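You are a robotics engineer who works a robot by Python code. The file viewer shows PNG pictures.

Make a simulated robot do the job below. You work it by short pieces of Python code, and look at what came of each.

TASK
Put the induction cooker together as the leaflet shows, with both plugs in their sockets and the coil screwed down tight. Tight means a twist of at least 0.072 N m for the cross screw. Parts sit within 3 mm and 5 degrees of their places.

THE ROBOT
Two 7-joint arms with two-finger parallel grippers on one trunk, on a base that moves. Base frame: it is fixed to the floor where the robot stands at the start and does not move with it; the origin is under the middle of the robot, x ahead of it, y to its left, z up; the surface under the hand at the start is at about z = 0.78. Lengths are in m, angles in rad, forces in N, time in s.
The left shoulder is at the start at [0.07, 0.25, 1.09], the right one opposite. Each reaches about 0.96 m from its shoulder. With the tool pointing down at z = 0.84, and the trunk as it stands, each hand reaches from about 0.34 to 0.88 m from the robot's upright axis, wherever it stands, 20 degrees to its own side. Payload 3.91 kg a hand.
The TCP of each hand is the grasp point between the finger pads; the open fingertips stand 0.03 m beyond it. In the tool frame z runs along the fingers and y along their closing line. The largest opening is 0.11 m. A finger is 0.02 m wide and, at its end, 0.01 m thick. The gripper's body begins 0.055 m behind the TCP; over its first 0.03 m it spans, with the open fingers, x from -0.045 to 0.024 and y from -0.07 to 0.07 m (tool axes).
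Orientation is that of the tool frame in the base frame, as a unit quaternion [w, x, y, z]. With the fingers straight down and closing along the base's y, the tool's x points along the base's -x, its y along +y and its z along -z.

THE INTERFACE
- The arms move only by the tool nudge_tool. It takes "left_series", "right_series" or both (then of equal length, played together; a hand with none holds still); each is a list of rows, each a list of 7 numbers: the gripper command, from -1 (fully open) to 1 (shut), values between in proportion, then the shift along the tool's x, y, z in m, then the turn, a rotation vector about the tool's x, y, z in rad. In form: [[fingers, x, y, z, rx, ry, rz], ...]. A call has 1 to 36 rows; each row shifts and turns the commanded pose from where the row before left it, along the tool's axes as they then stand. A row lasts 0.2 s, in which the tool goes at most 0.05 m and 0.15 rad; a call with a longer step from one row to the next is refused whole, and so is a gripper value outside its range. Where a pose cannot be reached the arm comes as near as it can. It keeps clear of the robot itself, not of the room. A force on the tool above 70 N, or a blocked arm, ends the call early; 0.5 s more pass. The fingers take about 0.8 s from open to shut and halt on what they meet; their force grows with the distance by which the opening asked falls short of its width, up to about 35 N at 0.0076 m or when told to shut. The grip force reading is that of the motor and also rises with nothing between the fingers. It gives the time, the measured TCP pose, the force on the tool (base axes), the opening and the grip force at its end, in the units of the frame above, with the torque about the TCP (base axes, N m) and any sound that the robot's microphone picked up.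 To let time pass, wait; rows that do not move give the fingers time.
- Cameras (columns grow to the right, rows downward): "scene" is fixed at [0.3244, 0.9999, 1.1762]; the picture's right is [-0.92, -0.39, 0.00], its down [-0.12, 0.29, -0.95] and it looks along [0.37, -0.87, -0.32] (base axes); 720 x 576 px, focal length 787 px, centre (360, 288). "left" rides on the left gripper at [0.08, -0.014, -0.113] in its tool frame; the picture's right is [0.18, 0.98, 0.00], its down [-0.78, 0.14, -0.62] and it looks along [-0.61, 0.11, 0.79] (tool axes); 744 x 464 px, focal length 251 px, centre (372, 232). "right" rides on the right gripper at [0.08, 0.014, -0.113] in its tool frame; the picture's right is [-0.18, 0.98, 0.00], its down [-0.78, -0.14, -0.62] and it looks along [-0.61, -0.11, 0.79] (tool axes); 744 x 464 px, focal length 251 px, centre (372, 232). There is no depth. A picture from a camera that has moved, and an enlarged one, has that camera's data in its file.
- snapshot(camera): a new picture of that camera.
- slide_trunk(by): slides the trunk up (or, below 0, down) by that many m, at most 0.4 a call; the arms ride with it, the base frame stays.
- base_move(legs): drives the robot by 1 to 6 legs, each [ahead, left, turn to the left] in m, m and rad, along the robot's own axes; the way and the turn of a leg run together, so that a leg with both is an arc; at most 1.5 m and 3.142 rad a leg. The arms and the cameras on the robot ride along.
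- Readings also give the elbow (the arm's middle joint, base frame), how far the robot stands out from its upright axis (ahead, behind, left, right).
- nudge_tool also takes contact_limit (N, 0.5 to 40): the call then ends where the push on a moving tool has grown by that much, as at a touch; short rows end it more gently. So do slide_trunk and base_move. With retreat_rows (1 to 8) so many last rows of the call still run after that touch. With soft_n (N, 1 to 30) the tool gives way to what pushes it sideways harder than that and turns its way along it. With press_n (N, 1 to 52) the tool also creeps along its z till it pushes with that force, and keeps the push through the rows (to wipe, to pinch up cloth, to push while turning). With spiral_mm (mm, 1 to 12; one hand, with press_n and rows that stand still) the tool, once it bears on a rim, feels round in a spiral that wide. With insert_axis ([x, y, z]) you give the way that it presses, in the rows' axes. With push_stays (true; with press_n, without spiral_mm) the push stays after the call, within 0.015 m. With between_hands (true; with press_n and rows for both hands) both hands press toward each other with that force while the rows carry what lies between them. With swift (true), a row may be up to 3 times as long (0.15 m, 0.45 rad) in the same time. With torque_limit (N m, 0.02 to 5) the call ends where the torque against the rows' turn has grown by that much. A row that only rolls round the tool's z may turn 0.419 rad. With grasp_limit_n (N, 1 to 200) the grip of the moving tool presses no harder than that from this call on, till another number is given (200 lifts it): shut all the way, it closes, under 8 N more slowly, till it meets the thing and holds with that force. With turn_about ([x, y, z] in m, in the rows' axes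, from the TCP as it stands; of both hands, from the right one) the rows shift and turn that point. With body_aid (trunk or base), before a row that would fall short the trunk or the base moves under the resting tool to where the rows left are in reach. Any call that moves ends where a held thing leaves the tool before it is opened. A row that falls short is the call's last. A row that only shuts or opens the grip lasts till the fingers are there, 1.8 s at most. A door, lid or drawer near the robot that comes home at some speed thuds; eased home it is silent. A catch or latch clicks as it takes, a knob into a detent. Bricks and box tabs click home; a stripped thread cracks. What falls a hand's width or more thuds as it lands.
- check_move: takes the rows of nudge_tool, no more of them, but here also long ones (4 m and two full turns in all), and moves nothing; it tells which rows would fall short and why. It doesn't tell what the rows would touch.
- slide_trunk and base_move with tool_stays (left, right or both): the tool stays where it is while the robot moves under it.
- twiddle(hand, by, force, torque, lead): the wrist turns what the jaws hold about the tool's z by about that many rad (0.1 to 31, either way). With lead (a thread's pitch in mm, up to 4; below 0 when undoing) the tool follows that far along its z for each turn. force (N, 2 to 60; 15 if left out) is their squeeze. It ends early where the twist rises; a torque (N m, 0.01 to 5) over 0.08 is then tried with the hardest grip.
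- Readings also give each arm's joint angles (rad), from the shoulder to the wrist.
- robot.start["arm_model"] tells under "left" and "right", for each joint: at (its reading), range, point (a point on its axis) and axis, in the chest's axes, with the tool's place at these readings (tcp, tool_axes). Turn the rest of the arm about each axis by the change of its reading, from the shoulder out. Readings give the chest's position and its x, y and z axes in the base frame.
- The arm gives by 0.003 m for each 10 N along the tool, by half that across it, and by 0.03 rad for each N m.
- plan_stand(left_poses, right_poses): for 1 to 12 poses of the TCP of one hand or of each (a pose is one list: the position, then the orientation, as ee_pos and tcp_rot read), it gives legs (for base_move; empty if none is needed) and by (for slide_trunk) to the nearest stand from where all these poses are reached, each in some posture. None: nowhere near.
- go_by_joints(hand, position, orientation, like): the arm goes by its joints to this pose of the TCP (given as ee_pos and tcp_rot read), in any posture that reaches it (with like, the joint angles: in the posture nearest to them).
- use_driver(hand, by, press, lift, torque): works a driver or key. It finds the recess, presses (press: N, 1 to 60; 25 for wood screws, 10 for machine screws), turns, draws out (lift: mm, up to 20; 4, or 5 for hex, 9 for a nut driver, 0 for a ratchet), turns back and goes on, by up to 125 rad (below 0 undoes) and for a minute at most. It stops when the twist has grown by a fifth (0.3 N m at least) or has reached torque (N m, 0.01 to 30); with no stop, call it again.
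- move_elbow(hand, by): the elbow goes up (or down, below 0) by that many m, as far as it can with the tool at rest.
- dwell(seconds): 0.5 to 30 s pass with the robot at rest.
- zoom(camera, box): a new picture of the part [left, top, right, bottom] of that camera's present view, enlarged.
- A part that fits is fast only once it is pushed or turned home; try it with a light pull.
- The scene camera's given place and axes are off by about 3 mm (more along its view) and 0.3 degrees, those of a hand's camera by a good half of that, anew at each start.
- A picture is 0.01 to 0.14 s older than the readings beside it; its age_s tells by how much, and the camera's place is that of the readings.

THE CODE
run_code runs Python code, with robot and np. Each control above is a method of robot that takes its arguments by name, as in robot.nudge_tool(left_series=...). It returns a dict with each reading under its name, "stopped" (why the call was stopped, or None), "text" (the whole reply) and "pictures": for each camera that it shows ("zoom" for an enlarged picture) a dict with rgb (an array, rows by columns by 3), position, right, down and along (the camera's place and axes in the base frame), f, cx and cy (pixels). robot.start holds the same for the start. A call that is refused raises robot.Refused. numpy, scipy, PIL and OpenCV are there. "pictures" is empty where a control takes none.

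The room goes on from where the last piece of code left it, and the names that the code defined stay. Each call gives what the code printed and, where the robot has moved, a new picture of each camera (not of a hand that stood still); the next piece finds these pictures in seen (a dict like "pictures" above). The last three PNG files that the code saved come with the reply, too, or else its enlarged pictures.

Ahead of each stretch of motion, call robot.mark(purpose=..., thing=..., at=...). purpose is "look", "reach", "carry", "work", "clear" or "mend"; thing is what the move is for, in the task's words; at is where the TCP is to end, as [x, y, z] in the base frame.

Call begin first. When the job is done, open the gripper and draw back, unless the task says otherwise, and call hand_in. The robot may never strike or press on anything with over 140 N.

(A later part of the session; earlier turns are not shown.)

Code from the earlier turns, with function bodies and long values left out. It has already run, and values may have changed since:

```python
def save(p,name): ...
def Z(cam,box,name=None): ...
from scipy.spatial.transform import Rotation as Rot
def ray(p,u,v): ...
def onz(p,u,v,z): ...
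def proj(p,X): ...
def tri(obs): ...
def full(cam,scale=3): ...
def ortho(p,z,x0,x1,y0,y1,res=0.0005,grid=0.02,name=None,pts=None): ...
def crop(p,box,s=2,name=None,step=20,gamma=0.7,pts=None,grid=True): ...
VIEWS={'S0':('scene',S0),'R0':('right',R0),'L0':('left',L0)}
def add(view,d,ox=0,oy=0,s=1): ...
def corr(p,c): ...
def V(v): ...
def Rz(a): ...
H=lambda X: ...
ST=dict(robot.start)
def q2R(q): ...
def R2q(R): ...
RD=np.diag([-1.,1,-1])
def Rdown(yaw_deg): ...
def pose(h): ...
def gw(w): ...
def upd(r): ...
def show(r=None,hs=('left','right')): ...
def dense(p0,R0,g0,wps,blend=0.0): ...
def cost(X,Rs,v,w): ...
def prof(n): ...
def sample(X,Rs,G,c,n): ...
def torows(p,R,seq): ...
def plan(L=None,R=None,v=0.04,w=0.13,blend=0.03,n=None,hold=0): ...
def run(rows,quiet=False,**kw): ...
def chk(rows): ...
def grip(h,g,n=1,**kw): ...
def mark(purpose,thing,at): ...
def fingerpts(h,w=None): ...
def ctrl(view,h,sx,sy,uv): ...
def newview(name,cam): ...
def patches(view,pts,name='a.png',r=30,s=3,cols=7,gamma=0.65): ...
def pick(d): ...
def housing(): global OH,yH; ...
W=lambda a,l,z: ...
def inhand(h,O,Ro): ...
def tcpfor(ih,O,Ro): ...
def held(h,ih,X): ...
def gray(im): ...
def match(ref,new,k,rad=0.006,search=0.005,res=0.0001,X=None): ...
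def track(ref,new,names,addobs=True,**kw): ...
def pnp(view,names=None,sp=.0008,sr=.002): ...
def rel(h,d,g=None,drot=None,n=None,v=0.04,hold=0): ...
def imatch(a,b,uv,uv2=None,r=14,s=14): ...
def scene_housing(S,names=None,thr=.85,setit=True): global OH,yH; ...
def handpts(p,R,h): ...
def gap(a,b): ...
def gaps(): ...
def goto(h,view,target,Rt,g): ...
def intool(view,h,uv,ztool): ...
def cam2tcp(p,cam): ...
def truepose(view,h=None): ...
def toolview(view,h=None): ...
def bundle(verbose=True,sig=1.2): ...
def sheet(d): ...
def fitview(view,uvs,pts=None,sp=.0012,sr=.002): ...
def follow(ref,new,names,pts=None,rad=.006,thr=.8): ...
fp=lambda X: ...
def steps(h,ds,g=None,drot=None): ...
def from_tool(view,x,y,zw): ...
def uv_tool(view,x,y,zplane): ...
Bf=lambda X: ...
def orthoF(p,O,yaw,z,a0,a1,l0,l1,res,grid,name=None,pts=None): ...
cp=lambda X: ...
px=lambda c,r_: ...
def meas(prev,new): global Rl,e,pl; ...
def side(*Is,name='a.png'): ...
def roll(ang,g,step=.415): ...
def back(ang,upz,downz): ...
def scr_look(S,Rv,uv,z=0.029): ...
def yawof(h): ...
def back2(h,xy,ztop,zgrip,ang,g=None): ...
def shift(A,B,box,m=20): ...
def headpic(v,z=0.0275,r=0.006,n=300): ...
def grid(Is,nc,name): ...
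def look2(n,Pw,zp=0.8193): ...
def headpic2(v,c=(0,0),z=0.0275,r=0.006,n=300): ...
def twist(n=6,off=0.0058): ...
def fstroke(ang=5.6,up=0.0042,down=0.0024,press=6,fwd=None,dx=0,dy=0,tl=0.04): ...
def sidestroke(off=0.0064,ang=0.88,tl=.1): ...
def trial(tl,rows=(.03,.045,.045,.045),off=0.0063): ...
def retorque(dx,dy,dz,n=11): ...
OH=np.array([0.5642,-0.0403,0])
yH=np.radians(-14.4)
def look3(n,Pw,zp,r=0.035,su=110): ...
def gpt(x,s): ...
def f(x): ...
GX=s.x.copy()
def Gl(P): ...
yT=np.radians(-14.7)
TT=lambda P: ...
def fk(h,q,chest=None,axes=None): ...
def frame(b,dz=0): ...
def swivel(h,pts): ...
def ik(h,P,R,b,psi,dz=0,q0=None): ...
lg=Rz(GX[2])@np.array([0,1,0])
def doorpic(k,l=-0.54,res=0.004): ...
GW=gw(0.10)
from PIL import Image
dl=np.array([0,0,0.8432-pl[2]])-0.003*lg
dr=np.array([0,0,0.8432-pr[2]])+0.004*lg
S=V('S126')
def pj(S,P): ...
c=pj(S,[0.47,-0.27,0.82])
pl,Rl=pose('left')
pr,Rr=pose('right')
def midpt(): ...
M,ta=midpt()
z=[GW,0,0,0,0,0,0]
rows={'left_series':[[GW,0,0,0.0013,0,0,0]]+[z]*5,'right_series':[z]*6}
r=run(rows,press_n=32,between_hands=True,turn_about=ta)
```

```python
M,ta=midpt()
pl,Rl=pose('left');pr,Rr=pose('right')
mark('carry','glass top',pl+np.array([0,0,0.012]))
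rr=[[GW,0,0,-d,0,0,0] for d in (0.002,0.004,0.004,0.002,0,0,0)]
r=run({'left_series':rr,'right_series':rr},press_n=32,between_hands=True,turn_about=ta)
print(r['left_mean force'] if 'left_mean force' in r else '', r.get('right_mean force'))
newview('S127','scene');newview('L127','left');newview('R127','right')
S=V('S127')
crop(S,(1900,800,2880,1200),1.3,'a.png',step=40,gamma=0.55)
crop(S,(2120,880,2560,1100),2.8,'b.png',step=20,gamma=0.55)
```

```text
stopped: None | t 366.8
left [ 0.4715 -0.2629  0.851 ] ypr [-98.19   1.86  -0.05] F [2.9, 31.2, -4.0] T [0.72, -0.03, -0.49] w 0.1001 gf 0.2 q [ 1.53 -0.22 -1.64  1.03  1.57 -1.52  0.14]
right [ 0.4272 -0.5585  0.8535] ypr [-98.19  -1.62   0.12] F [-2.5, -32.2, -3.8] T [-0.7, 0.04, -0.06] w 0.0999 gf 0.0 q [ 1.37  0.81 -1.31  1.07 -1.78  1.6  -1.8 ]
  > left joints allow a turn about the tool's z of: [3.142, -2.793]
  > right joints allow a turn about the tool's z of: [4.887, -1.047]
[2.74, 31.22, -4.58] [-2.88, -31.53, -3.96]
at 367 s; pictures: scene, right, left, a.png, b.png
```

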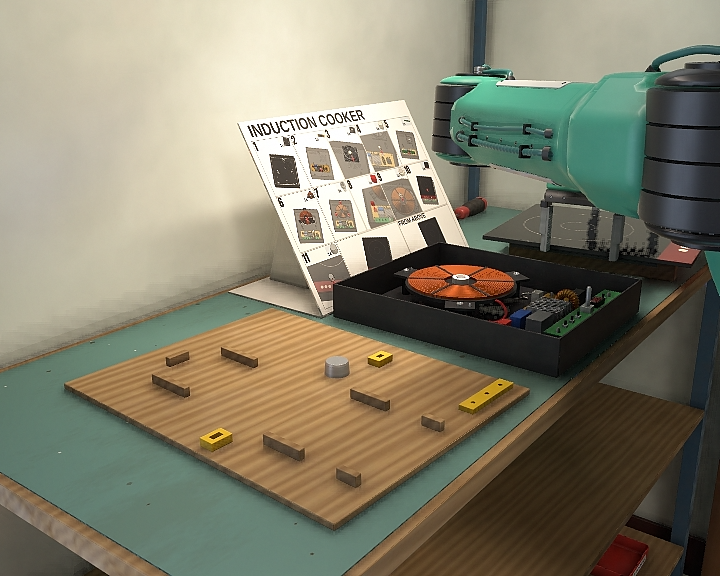

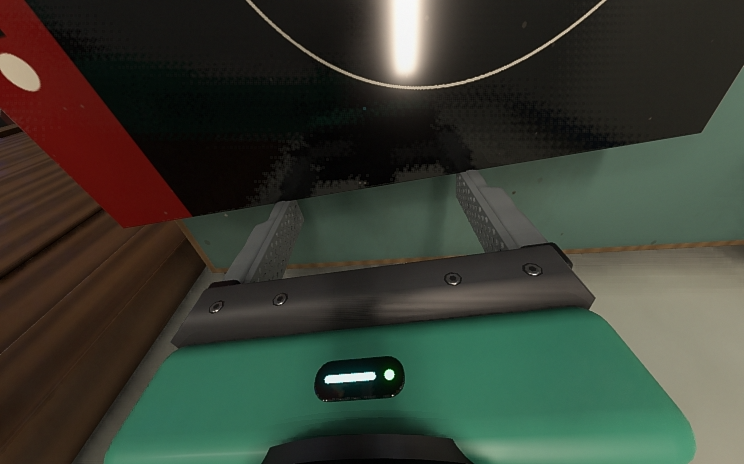

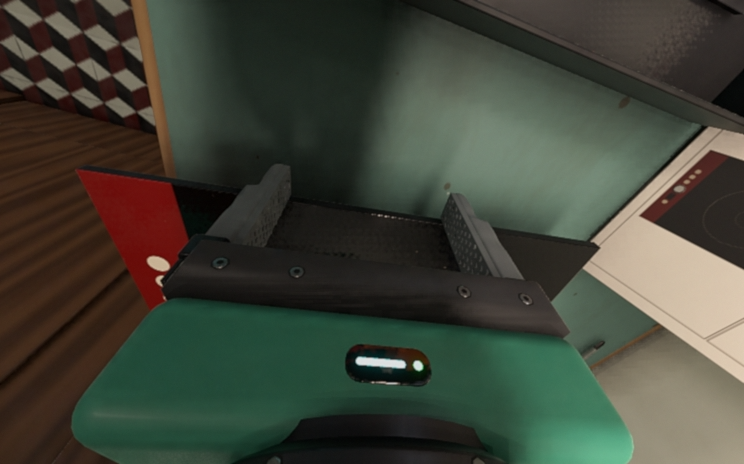

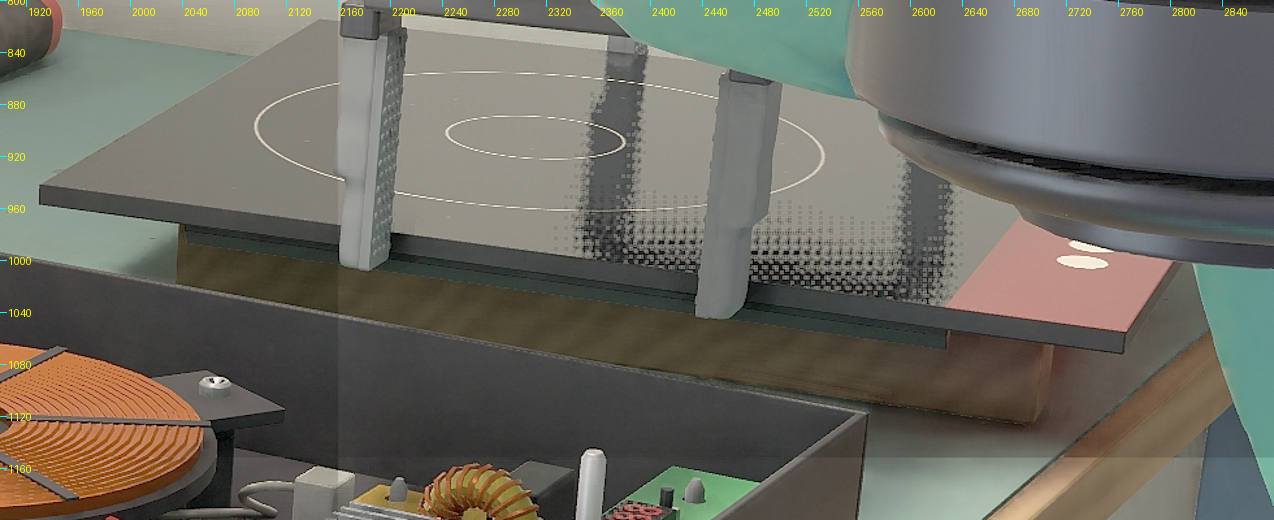

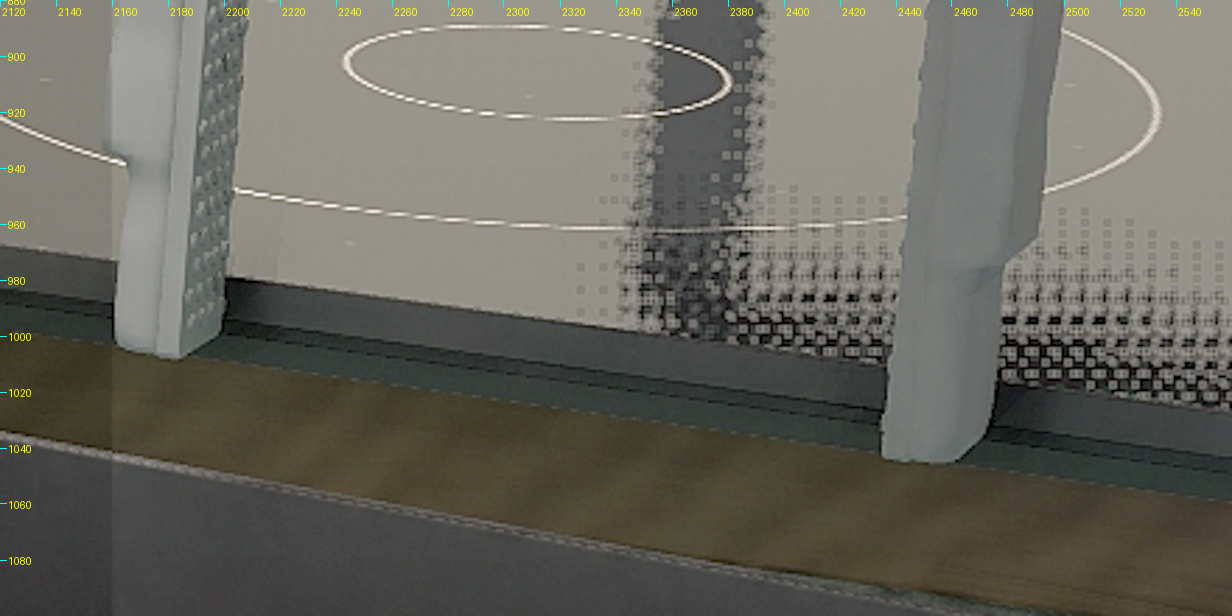

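```python
pl,Rl=pose('left');pr,Rr=pose('right')
M,ta=midpt();print(M,ta)
aH=np.array([np.cos(np.radians(yH if abs(yH)>1 else np.degrees(yH))),np.sin(np.radians(yH if abs(yH)>1 else np.degrees(yH))),0]);lH=np.array([-aH[1],aH[0],0]);print(yH,aH,lH,OH)
OH2=np.array([OH[0],OH[1],0])-0.001*aH-0.003*lH
gtop=0.831
Rc=Rdown(-97.55)
def carry_seq(M,Rc,wps,dyaw,n):
    X,Rs,G=dense(M,Rc,GW,wps,0.035)
    cc=cost(X,Rs,0.02,0.1)
    return sample(X,Rs,G,cc,n),cc[-1]
dy=-14.4+8.1
R2=Rz(dy)@Rc
up=0.880-gtop
Mt=np.array([OH2[0],OH2[1],M[2]+up])
wps=[(M+np.array([0,0,up]),Rc,GW),(Mt,R2,GW),(Mt+np.array([0,0,-0.012]),R2,GW)]
seq,c=carry_seq(M,Rc,wps,dy,28);print(c)
for q,Q,g in seq: print(np.round(q,4),round(yawof_R(Q),2) if 'yawof_R' in globals() else np.round(Rot.from_matrix(Q@RD.T).as_euler('ZYX',degrees=True)[0],2))
rowsM=torows(M,Rc,seq)
# per-hand check
def handseq(p):
    return [(q+Q@Rc.T@(p-M),Q,g) for q,Q,g in seq]
rows_chk={'left_series':torows(pl,Rc,handseq(pl)),'right_series':torows(pr,Rc,handseq(pr))}
chk(rows_chk)
print(handseq(pl)[-1][0],handseq(pr)[-1][0])
```

```text
[ 0.4494 -0.4107  0.8272] [0.15012879363804146, 0.0008241260400835137, 0.02202705466140278]
-0.25132741228718347 [ 0.9686 -0.2487  0.    ] [0.2487 0.9686 0.    ] [ 0.5642 -0.0403  0.    ]
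21.425902527167274
[ 0.4494 -0.4107  0.8361] -97.55
[ 0.4494 -0.4107  0.8521] -97.55
[ 0.4515 -0.4036  0.8661] -97.55
[ 0.4555 -0.3907  0.8744] -97.6
[ 0.4602 -0.3755  0.8762] -97.64
[ 0.4649 -0.3602  0.8762] -97.68
[ 0.4696 -0.3448  0.8762] -97.72
[ 0.4743 -0.3295  0.8762] -97.76
[ 0.4791 -0.3141  0.8762] -97.8
[ 0.4838 -0.2988  0.8762] -97.84
[ 0.4885 -0.2835  0.8762] -97.88
[ 0.4932 -0.2681  0.8762] -97.92
[ 0.4979 -0.2528  0.8762] -97.96
[ 0.5026 -0.2375  0.8762] -98.0
[ 0.5074 -0.2221  0.8762] -98.04
[ 0.5121 -0.2068  0.8762] -98.08
[ 0.5168 -0.1914  0.8762] -98.12
[ 0.5215 -0.1761  0.8762] -98.16
[ 0.5262 -0.1608  0.8762] -98.2
[ 0.531  -0.1454  0.8762] -98.25
[ 0.5357 -0.1301  0.8762] -98.29
[ 0.5404 -0.1147  0.8762] -98.33
[ 0.5451 -0.0994  0.8762] -98.37
[ 0.5498 -0.0841  0.8762] -98.41
[ 0.5546 -0.0687  0.8757] -98.45
[ 0.5593 -0.0535  0.8744] -98.49
[ 0.5625 -0.043   0.8707] -98.51
[ 0.5625 -0.043   0.8642] -98.51
check: 28 rows; every row is in reach
[0.5871 0.1044 0.888 ] [ 0.5379 -0.1904  0.8905]
at 367 s; pictures: scene
```

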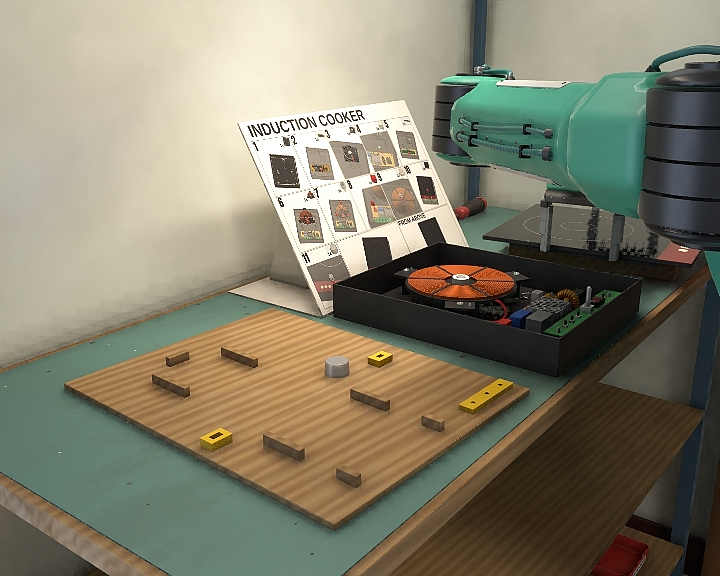

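```python
R2=Rz(np.radians(dy))@Rc
wps=[(M+np.array([0,0,up]),Rc,GW),(Mt,R2,GW),(Mt+np.array([0,0,-0.012]),R2,GW)]
seq,c=carry_seq(M,Rc,wps,dy,28)
seq+= [seq[-1]]*2
rowsM=torows(M,Rc,seq)
print(Rot.from_matrix(seq[-1][1]@RD.T).as_euler('ZYX',degrees=True),seq[-1][0])
rows_chk={'left_series':torows(pl,Rc,handseq(pl)),'right_series':torows(pr,Rc,handseq(pr))}
ck=chk(rows_chk)
print(handseq(pl)[-1][0],handseq(pr)[-1][0])
assert 'every row is in reach' in ck['text']
mark('carry','glass top',handseq(pl)[-1][0])
r=run({'left_series':rowsM,'right_series':rowsM},press_n=32,between_hands=True,turn_about=ta)
print(r.get('left_mean force'), r.get('right_mean force'),ST['left_elbow'],ST['right_elbow'])
newview('S128','scene');newview('L128','left');newview('R128','right')
S=V('S128')
crop(S,(1280,800,2680,1560),0.95,'a.png',step=80,gamma=0.55)
```

```text
[-103.85    0.      0.  ] [ 0.5625 -0.043   0.8642]
check: 30 rows; every row is in reach
[0.6007 0.1015 0.888 ] [ 0.5243 -0.1874  0.8905]
stopped: None | t 372.9
left [0.5777 0.0195 0.8917] ypr [-103.99   -1.95    1.38] F [-4.5, 10.0, 0.5] T [-1.28, -0.64, -0.04] w 0.1 gf 0.0 q [ 1.52  0.6  -1.53  1.96  1.51 -1.57  0.15]
right [ 0.5471 -0.0988  0.8917] ypr [-105.56    1.98   -1.66] F [4.7, -10.5, 0.7] T [1.28, 0.65, -0.9] w 0.0999 gf 0.1 q [ 1.36  0.35 -1.32  1.68 -1.71  1.75 -0.61]
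  > left joints allow a turn about the tool's z of: [3.142, -2.793]
  > right joints allow a turn about the tool's z of: [3.665, -2.269]
[-4.94, 10.1, 0.06] [4.79, -10.48, -0.12] [0.6924, 0.3778, 1.0772] [0.2515, -0.32, 1.0154]
at 373 s; pictures: scene, right, left, a.png
```

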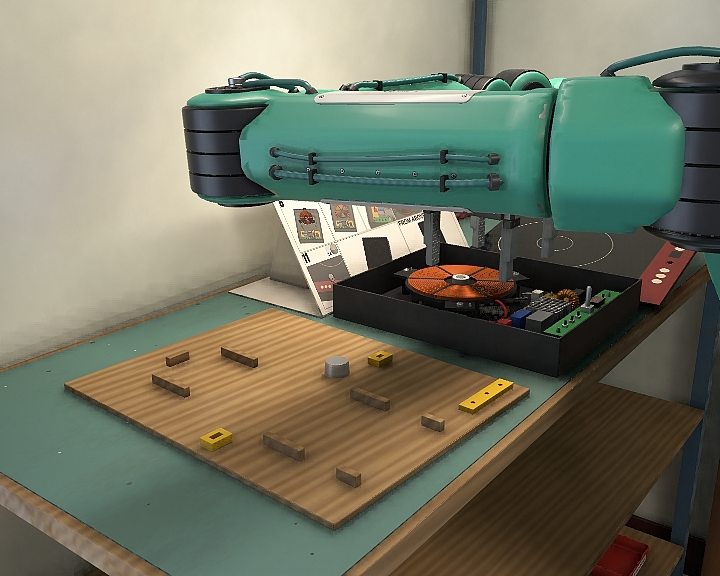

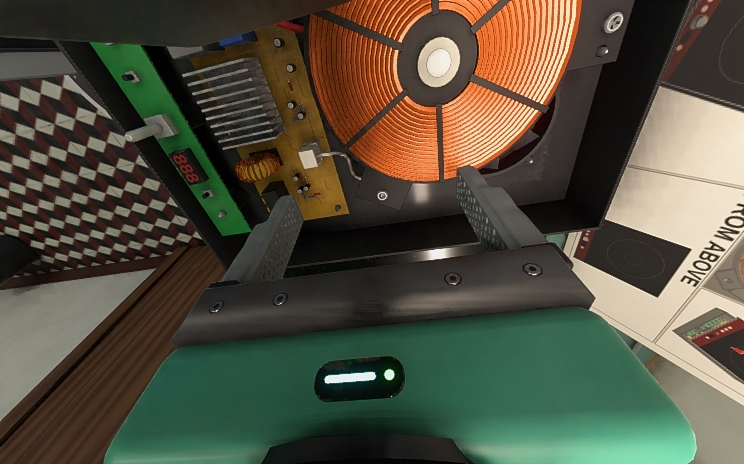

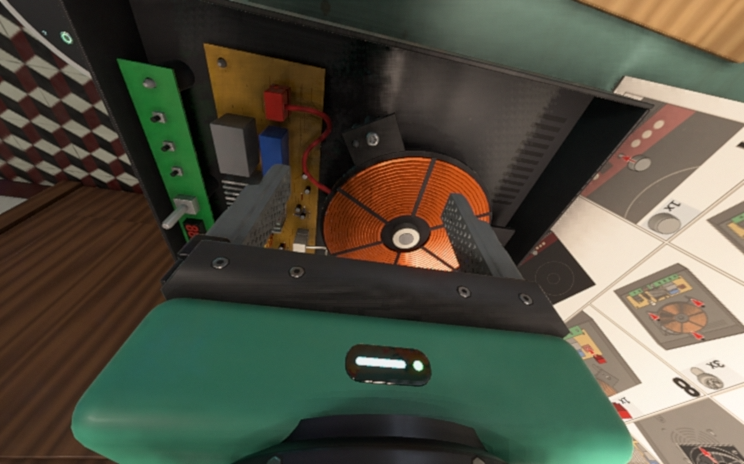

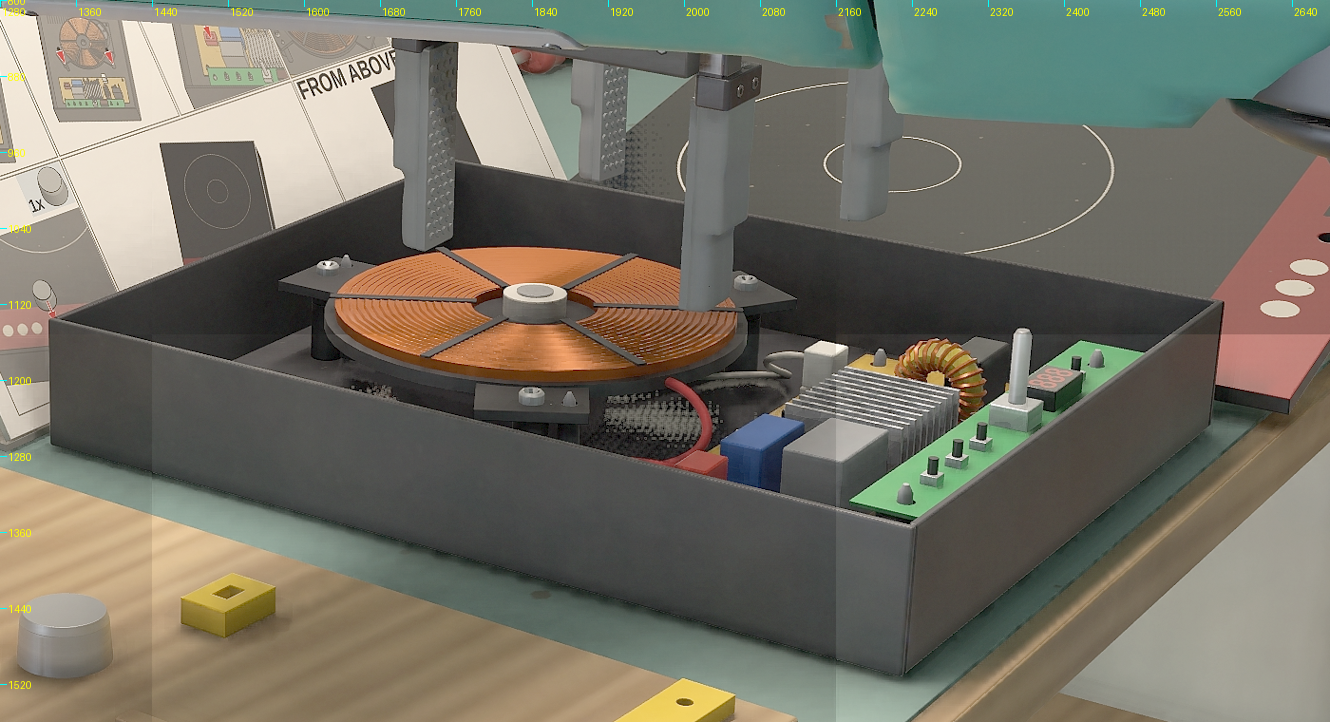

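```python
print(r['text'])
crop(S,(1800,780,2880,1340),1.2,'a.png',step=40,gamma=0.55)
crop(S,(2440,900,2880,1300),2.6,'b.png',step=20,gamma=0.55)
```

```text
t: 372.9
left_ee_pos: [0.5777, 0.0195, 0.8917]
left_tcp_rot: [0.02, 0.788, 0.616, -0.006]
left_force: [-4.5, 10.0, 0.5]
left_mean force: [-4.94, 10.1, 0.06]
left_torque: [-1.28, -0.64, -0.04]
left_width: 0.1
left_gripper_force: 0.0
left_joint angles: [1.525, 0.6, -1.532, 1.96, 1.508, -1.566, 0.154]
left_elbow: [0.6924, 0.3778, 1.0772]
right_ee_pos: [0.5471, -0.0988, 0.8917]
right_tcp_rot: [-0.022, 0.796, 0.605, 0.005]
right_force: [4.7, -10.5, 0.7]
right_mean force: [4.79, -10.48, -0.12]
right_torque: [1.28, 0.65, -0.9]
right_width: 0.0999
right_gripper_force: 0.1
right_joint angles: [1.363, 0.346, -1.319, 1.679, -1.71, 1.754, -0.613]
right_elbow: [0.2515, -0.32, 1.0154]
left joints allow a turn about the tool's z of: [3.142, -2.793]
right joints allow a turn about the tool's z of: [3.665, -2.269]
trunk travel left (down, up): [-0.527, 0.413]
robot x, y, heading: [0.0931, 0.2373, -0.607]
stands out: [0.63, 0.29, 0.528, 0.439]
chest position: [0.0997, 0.2356, 1.0905]
chest axes: [[0.8193, -0.5734, -0.0043], [0.5734, 0.8193, -0.0003], [0.0037, -0.0022, 1.0]]
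at 373 s; pictures: a.png, b.png
```

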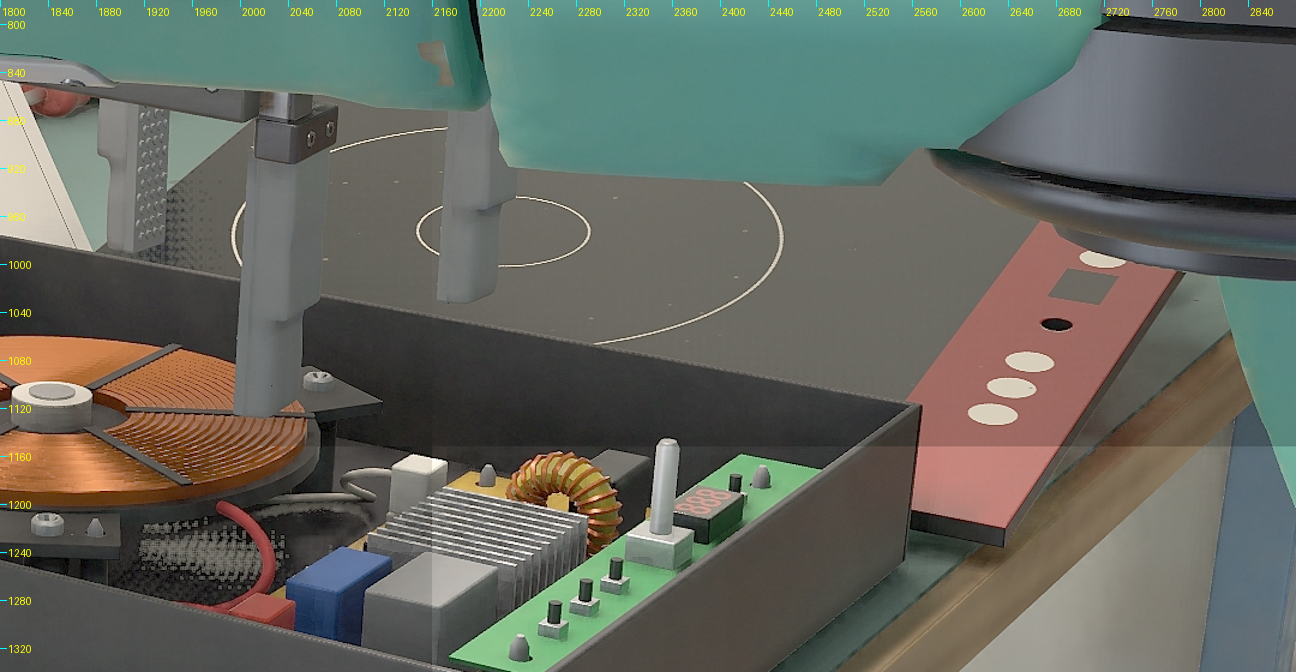

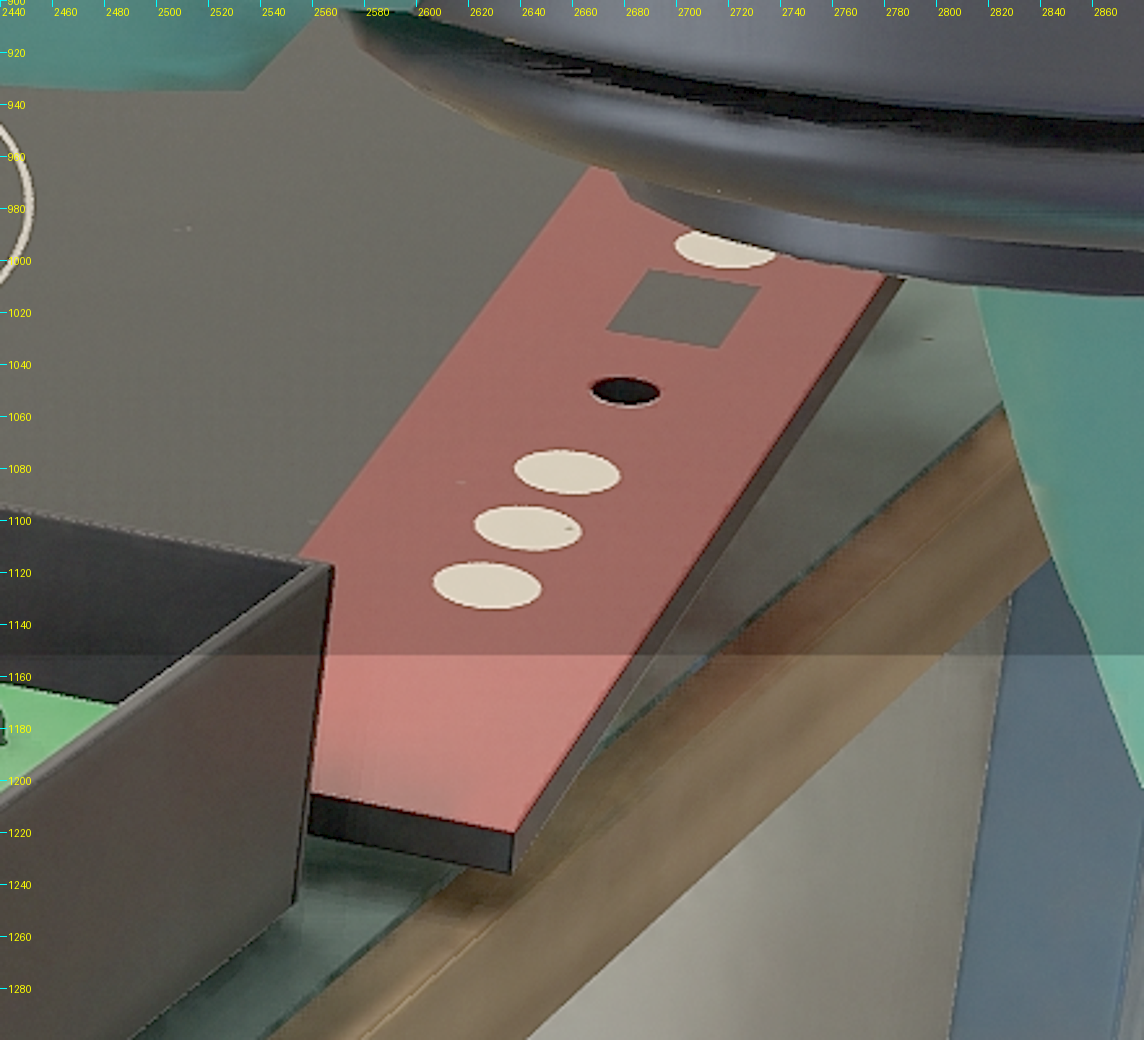

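```python
S0=V('S126');S=V('S128')
print(GX)
def GF(P): 
    d=np.array(P[:2])-np.array(GX[:2]); y=GX[2] if abs(GX[2])<1 else np.radians(GX[2])
    return np.array([np.cos(y)*d[0]+np.sin(y)*d[1],-np.sin(y)*d[0]+np.cos(y)*d[1]])
from scipy.optimize import least_squares
def ringpts(p,box,th=170):
    l,t,r_,b=box;I=np.asarray(p['rgb'])[t:b,l:r_].astype(float).mean(2)
    import cv2
    bg=cv2.medianBlur(I.astype(np.uint8),15).astype(float)
    m=(I-bg>45)
    v,u=np.nonzero(m);return np.c_[u+l+0.5,v+t+0.5]
P0=ringpts(S0,(2080,860,2540,990))
Q0=np.array([GF(onz(S0,u,v,0.822)) for u,v in P0])
import matplotlib
```

```text
[ 0.4519 -0.4073 -0.1324  0.8219  0.3395  0.2777  0.0066]
Traceback (most recent call last):
  File "code186", line 15, in <module>
    import matplotlib
ModuleNotFoundError: No module named 'matplotlib'
at 373 s; pictures: none, as the robot has not moved
```

```python
yg=GX[2] if abs(GX[2])<1 else np.radians(GX[2])
orthoF(S0,GX[:2],yg,0.822,-0.19,0.19,-0.16,0.16,0.0004,0.02,'a.png')
print([k for k in VIEWS if k.startswith('S')][-15:])
crop(V('S124') if 'S124' in VIEWS else S0,(1900,780,2880,1240),1.3,'b.png',step=40,gamma=0.55)
```

```text
['S114', 'S115', 'S116', 'S117', 'S118', 'S119', 'S120', 'S121', 'S122', 'S123', 'S124', 'S125', 'S126', 'S127', 'S128']
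at 373 s; pictures: a.png, b.png
```

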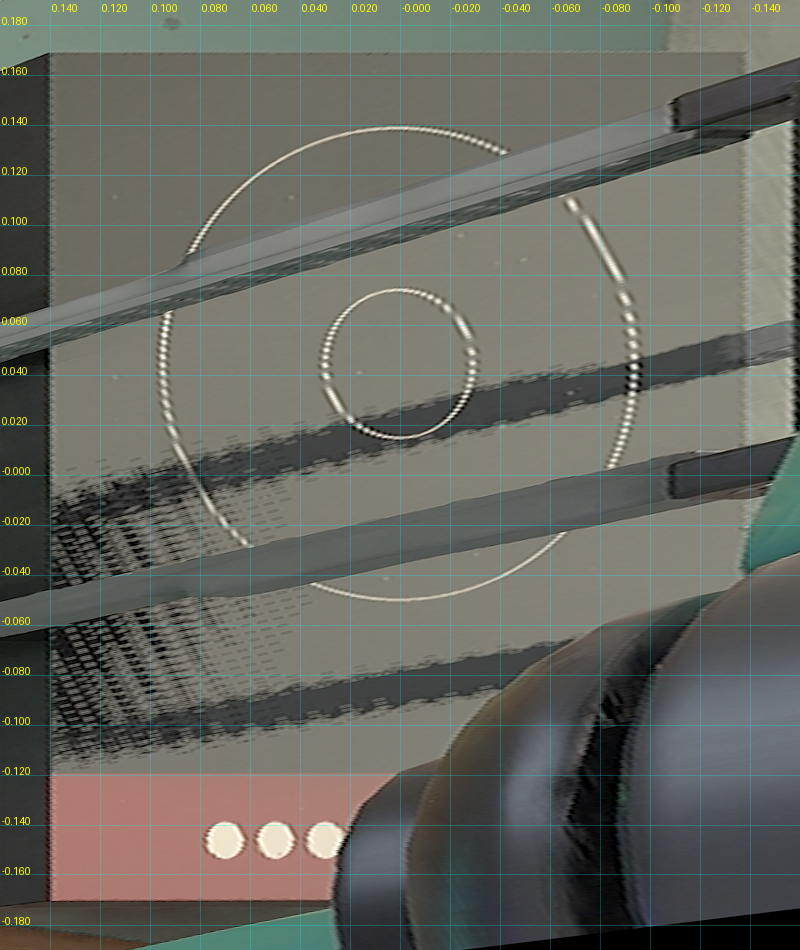

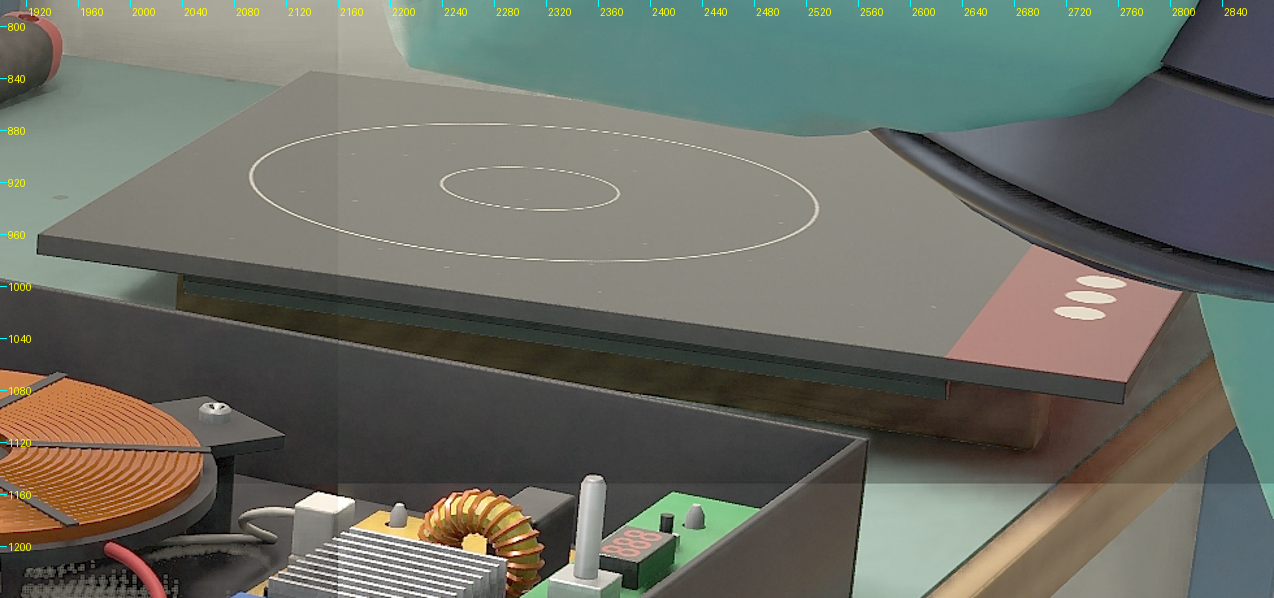

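```python
def GT(x,a,l,z=0.0):
    R=Rot.from_euler('ZYX',x[3:6]).as_matrix()
    return x[:3]+R@np.array([a,l,z])
def onG(p,x,u,v):
    R=Rot.from_euler('ZYX',x[3:6]).as_matrix();o,d=ray(p,u,v);n=R[:,2]
    P=o+d*((x[:3]-o)@n)/(d@n);return (R.T@(P-x[:3]))[:2]
PB=np.r_[ringpts(S,(2300,935,2460,1075)),ringpts(S,(1985,930,2002,1010)),ringpts(S,(2080,882,2170,905)),ringpts(S,(2220,938,2300,1008)),ringpts(S,(2142,945,2164,990))]
pts=[((-0.17,0.14,0),(2637.5,1220)),((-0.17,0.14,-0.0066),(2636.5,1236)),((-0.1458,0.070,0),(2627,1125)),((-0.1458,0.050,0),(2643,1103)),((-0.1458,0.030,0),(2658,1081)),((-0.1458,0.0,0),(2680.5,1050.3))]
def resid(x,PB,pts,p):
    out=[]
    for m,uv in pts: out+=list((np.array(proj(p,GT(x,*m)))-uv)*3)
    th=np.linspace(0,2*np.pi,720)
    R=Rot.from_euler('ZYX',x[3:6]).as_matrix()
    C=[]
    for rad in(0.0945,0.0297):
        P=x[:3]+(R@np.c_[0.0445+rad*np.cos(th),0.0003+rad*np.sin(th),0*th].T).T
        D=P-p['position'];C.append(np.c_[p['cx']+p['f']*(D@p['right'])/(D@p['along']),p['cy']+p['f']*(D@p['down'])/(D@p['along'])])
    from scipy.spatial import cKDTree
    d,_=cKDTree(np.vstack(C)).query(PB)
    return np.r_[out,d*0.3]
x0=np.array([0.47,-0.33,0.81,np.radians(-9),0,np.radians(-10)])
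sol=least_squares(resid,x0,args=(PB,pts,S),loss='soft_l1',x_scale=[.001,.001,.001,.01,.01,.01]);xg=sol.x
print(xg[:3],np.degrees(xg[3:]),np.round(sol.fun[:12]/3,1),np.median(sol.fun[12:])/0.3)
for n,(a,l) in dict(FL=(-.17,.14),BL=(.17,.14),FR=(-.17,-.14),BR=(.17,-.14)).items():
    P=GT(xg,a,l);print(n,np.round(P,4),'H',np.round(H(P),4),'T',np.round(TT(P),3))
print('lip bottoms',[np.round(GT(xg,a,0.136,-0.0141),4) for a in(-.12,.12)])
# housing corner check
for v in('S126','S128'):
    crop(V(v),(2500,1080,2620,1280),4,'a.png' if v=='S126' else 'b.png',gamma=0.55)
crop(S,(1800,780,2880,1340),1.2,'c.png',step=40,gamma=0.55,pts=[proj(S,GT(xg,a,l)) for a,l in((-.17,.14),(.17,.14),(.17,-.14),(-.17,-.14),(.17,0),(.17,-.07),(-.17,0))]+list(PB[::25]))
```

```text
[ 0.4761 -0.3119  0.8203] [-12.0656  -0.8392 -10.1661] [ 0.4 -0.1 -0.1 -0.1  0.1 -0.1 -0.3 -0.1 -0.1  0.4 -0.4 -0.2] 0.5885585614727571
FL [ 0.339  -0.1417  0.7931] H [-0.1929 -0.1542  0.7931] T [ 0.364 -0.051  0.793]
BL [ 0.6714 -0.2127  0.7981] H [ 0.1468 -0.1404  0.7981] T [ 0.703 -0.035  0.798]
FR [ 0.2807 -0.411   0.8425] H [-0.1824 -0.4296  0.8425] T [ 0.376 -0.326  0.843]
BR [ 0.6131 -0.4821  0.8475] H [ 0.1573 -0.4158  0.8475] T [ 0.715 -0.311  0.847]
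lip bottoms [array([ 0.3867, -0.1585,  0.7807]), array([ 0.6214, -0.2086,  0.7842])]
at 373 s; pictures: a.png, b.png, c.png
```

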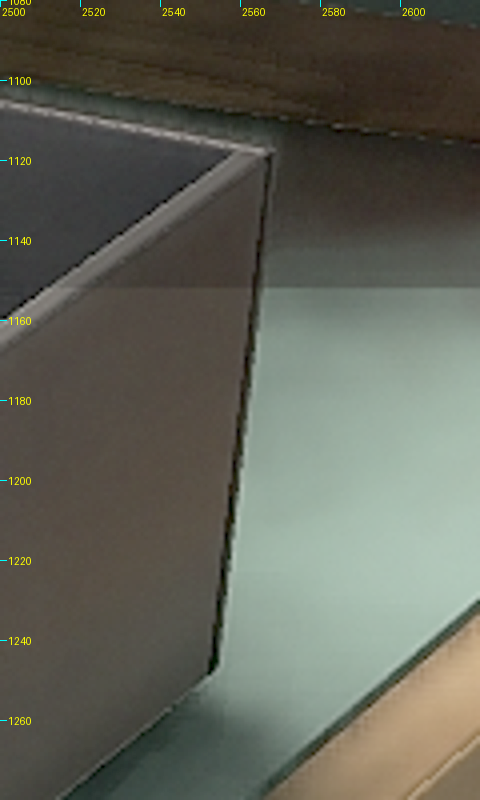

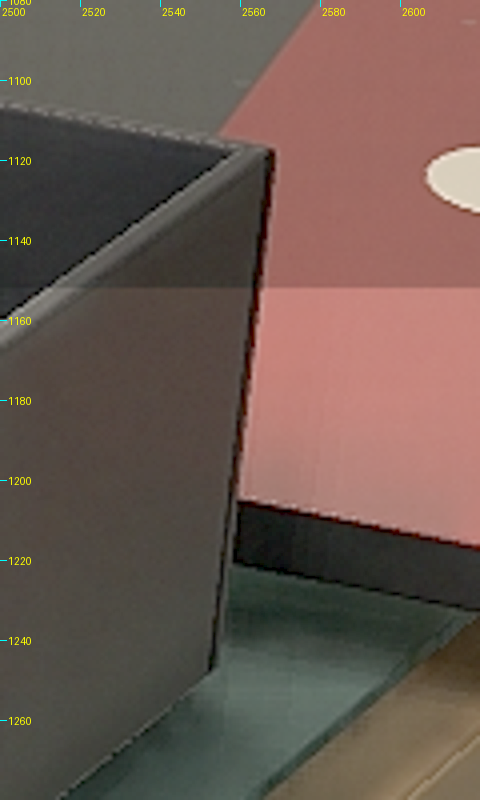

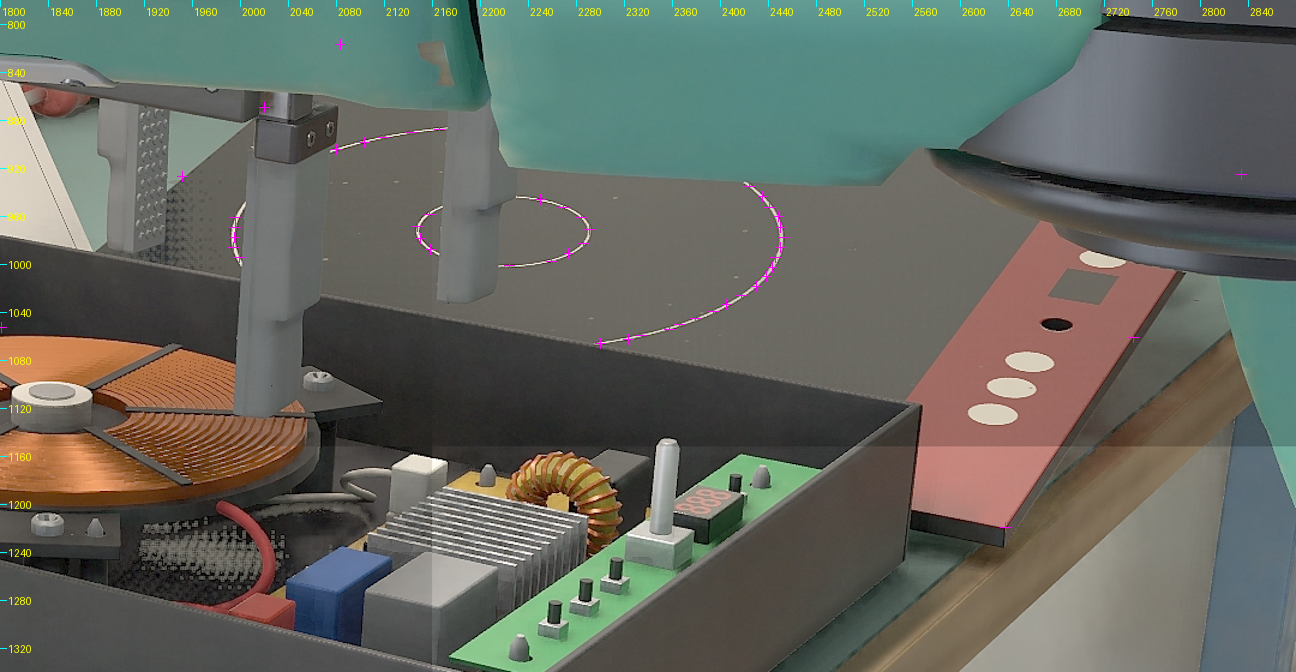

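```python
S4=V('S124')
crop(S4,(2600,1040,2780,1160),6,'a.png',gamma=0.5)
crop(S4,(1990,960,2110,1040),8,'b.png',gamma=0.5)
am=robot.start['arm_model']['right']
print(am)
R6=V('R126')
Image.fromarray(np.asarray(R6['rgb'])).resize((1488,928)).save('c.png')
```

```text
{'at': [1.61111, 0.44611, -1.25594, 1.46747, -1.57097, 1.90346, -2.11482], 'range': [[-1.15192, 2.96706], [-0.40143, 2.56563], [-2.56563, 2.56563], [0.03491, 2.51327], [-2.86234, 2.86234], [-2.00713, 2.00713], [-3.00197, 3.00197]], 'point': [[0.0657, -0.1754, 0.0004], [0.0657, -0.251, 0.0004], [0.1739, -0.3028, 0.0051], [0.4341, -0.4065, 0.0227], [0.5089, -0.3211, 0.062], [0.6314, -0.1177, 0.1451], [0.6318, -0.1176, 0.0901]], 'axis': [[0.0, -1.0, -0.0009], [0.0442, 0.0009, -0.999], [0.9012, -0.4315, 0.0394], [-0.1755, -0.2802, 0.9438], [0.487, 0.8084, 0.3306], [-0.8556, 0.5176, -0.0055], [0.007, 0.0009, -1.0]], 'slides': [False, False, False, False, False, False, False], 'tcp': [0.6328, -0.1175, -0.0449], 'tool_axes': [[-1.0, 0.0, -0.007], [0.0, 1.0, 0.0009], [0.007, 0.0009, -1.0]]}
at 373 s; pictures: a.png, b.png, c.png
```

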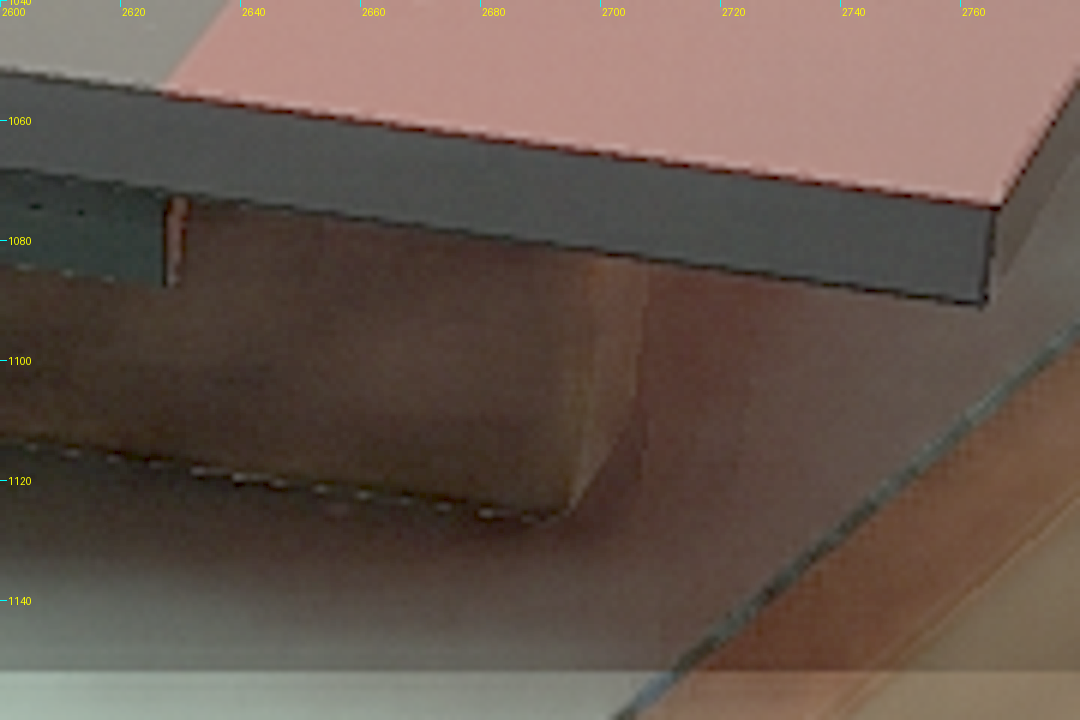

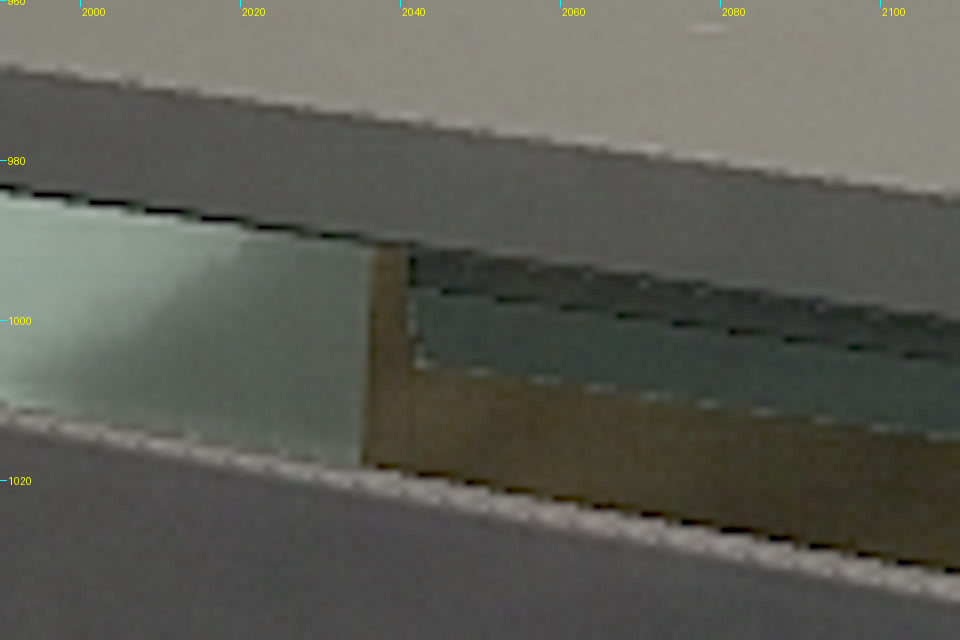

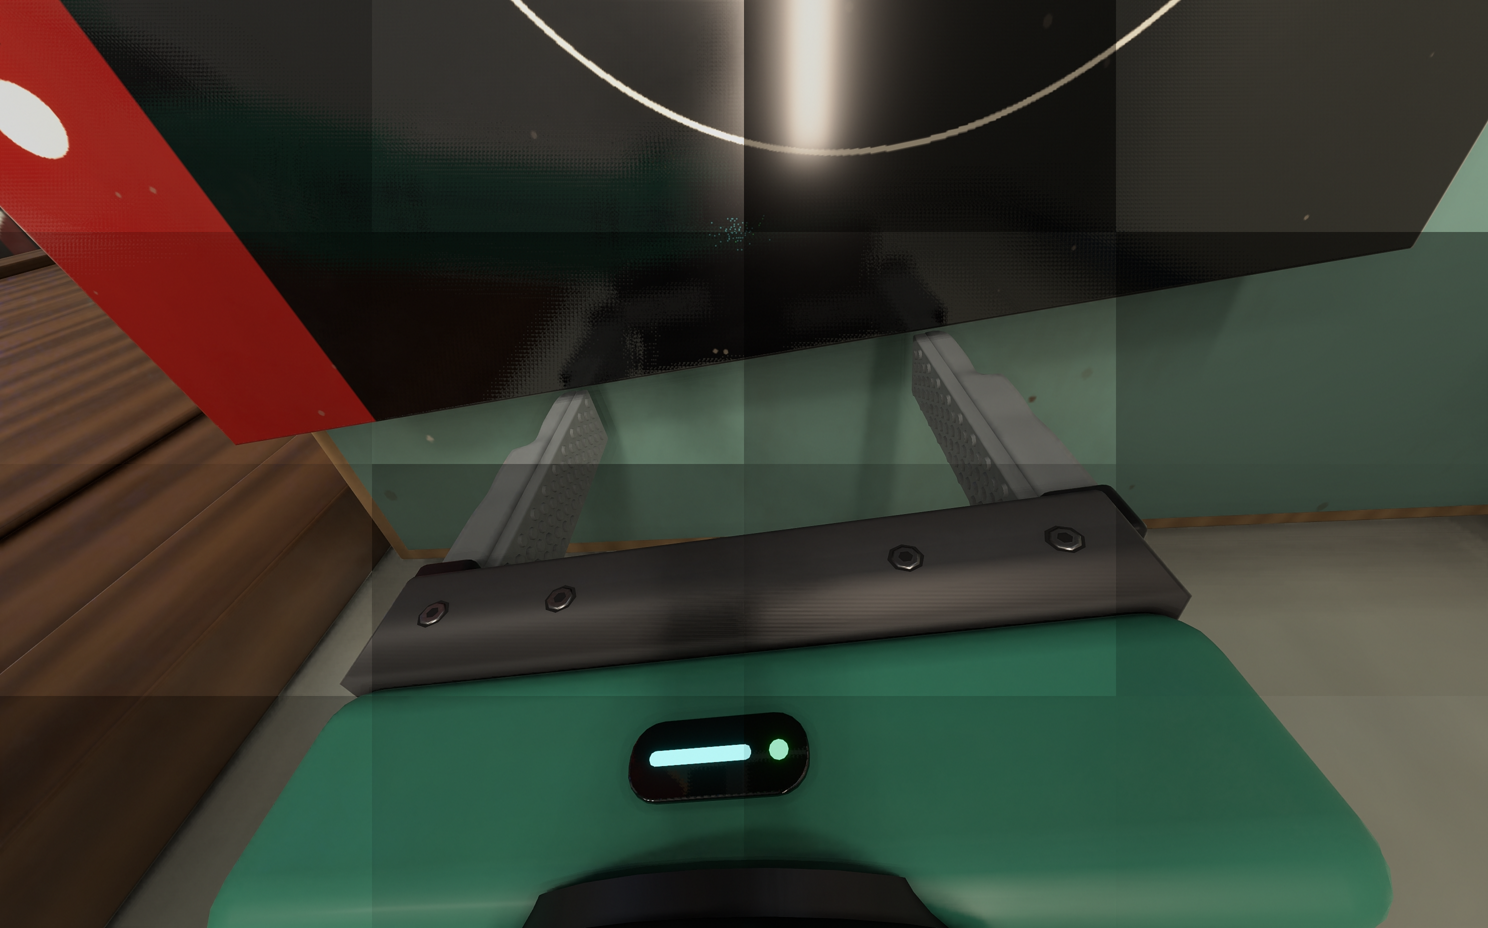

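```python
B1=onz(S4,2695,1126,0.78);B2=onz(S4,2035.5,1018.5,0.78)
print('block front-left',B1,GF(B1),H(B1));print('block back-left',B2,GF(B2),H(B2))
R6=V('R126')
for u,v in((405,558),(1150,527),(1480,514),(315,435)):
    P=onz(R6,u*2,v*2,0.78);print('table edge',np.round(TT(P),3))
print(np.degrees(yT))
# block edge from the tilt
Rg_=Rot.from_euler('ZYX',xg[3:6]).as_matrix()
for a in(-.12,.12):
    ls=np.linspace(-.14,.14,281);zs=[GT(xg,a,l,-0.0066)[2] for l in ls];i=np.argmin(abs(np.array(zs)-0.8154));print(a,ls[i],GF(GT(xg,a,ls[i],-0.0066)),H(GT(xg,a,ls[i],-0.0066)))
print('glass centre in old glass frame',GF(xg[:3]))
for h in('left','right'):
    q=ST[h+'_joint angles'];print(h,swivel(h,fk(h,q)[2]))
print(ST['robot x, y, heading'])
```

```text
block front-left [ 0.3246 -0.307   0.78  ] [-0.1394  0.0826] [-0.1657 -0.3179  0.78  ]
block back-left [ 0.6056 -0.3621  0.78  ] [0.1464 0.0651] [ 0.1202 -0.3014  0.78  ]
table edge [ 0.376 -0.542  0.78 ]
table edge [ 0.749 -0.54   0.78 ]
table edge [ 0.902 -0.539  0.78 ]
table edge [ 0.374 -0.465  0.78 ]
-14.7
-0.12 -0.019000000000000017 [-0.1098  0.0874] [-0.1369 -0.3097  0.8154]
0.12 0.0010000000000000009 [0.131  0.0882] [ 0.1022 -0.2803  0.8154]
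glass centre in old glass frame [0.0113 0.0978]
left -0.03739203008363344
right -0.2656341755721348
[0.0931, 0.2373, -0.607]
at 373 s; pictures: none, as the robot has not moved
```

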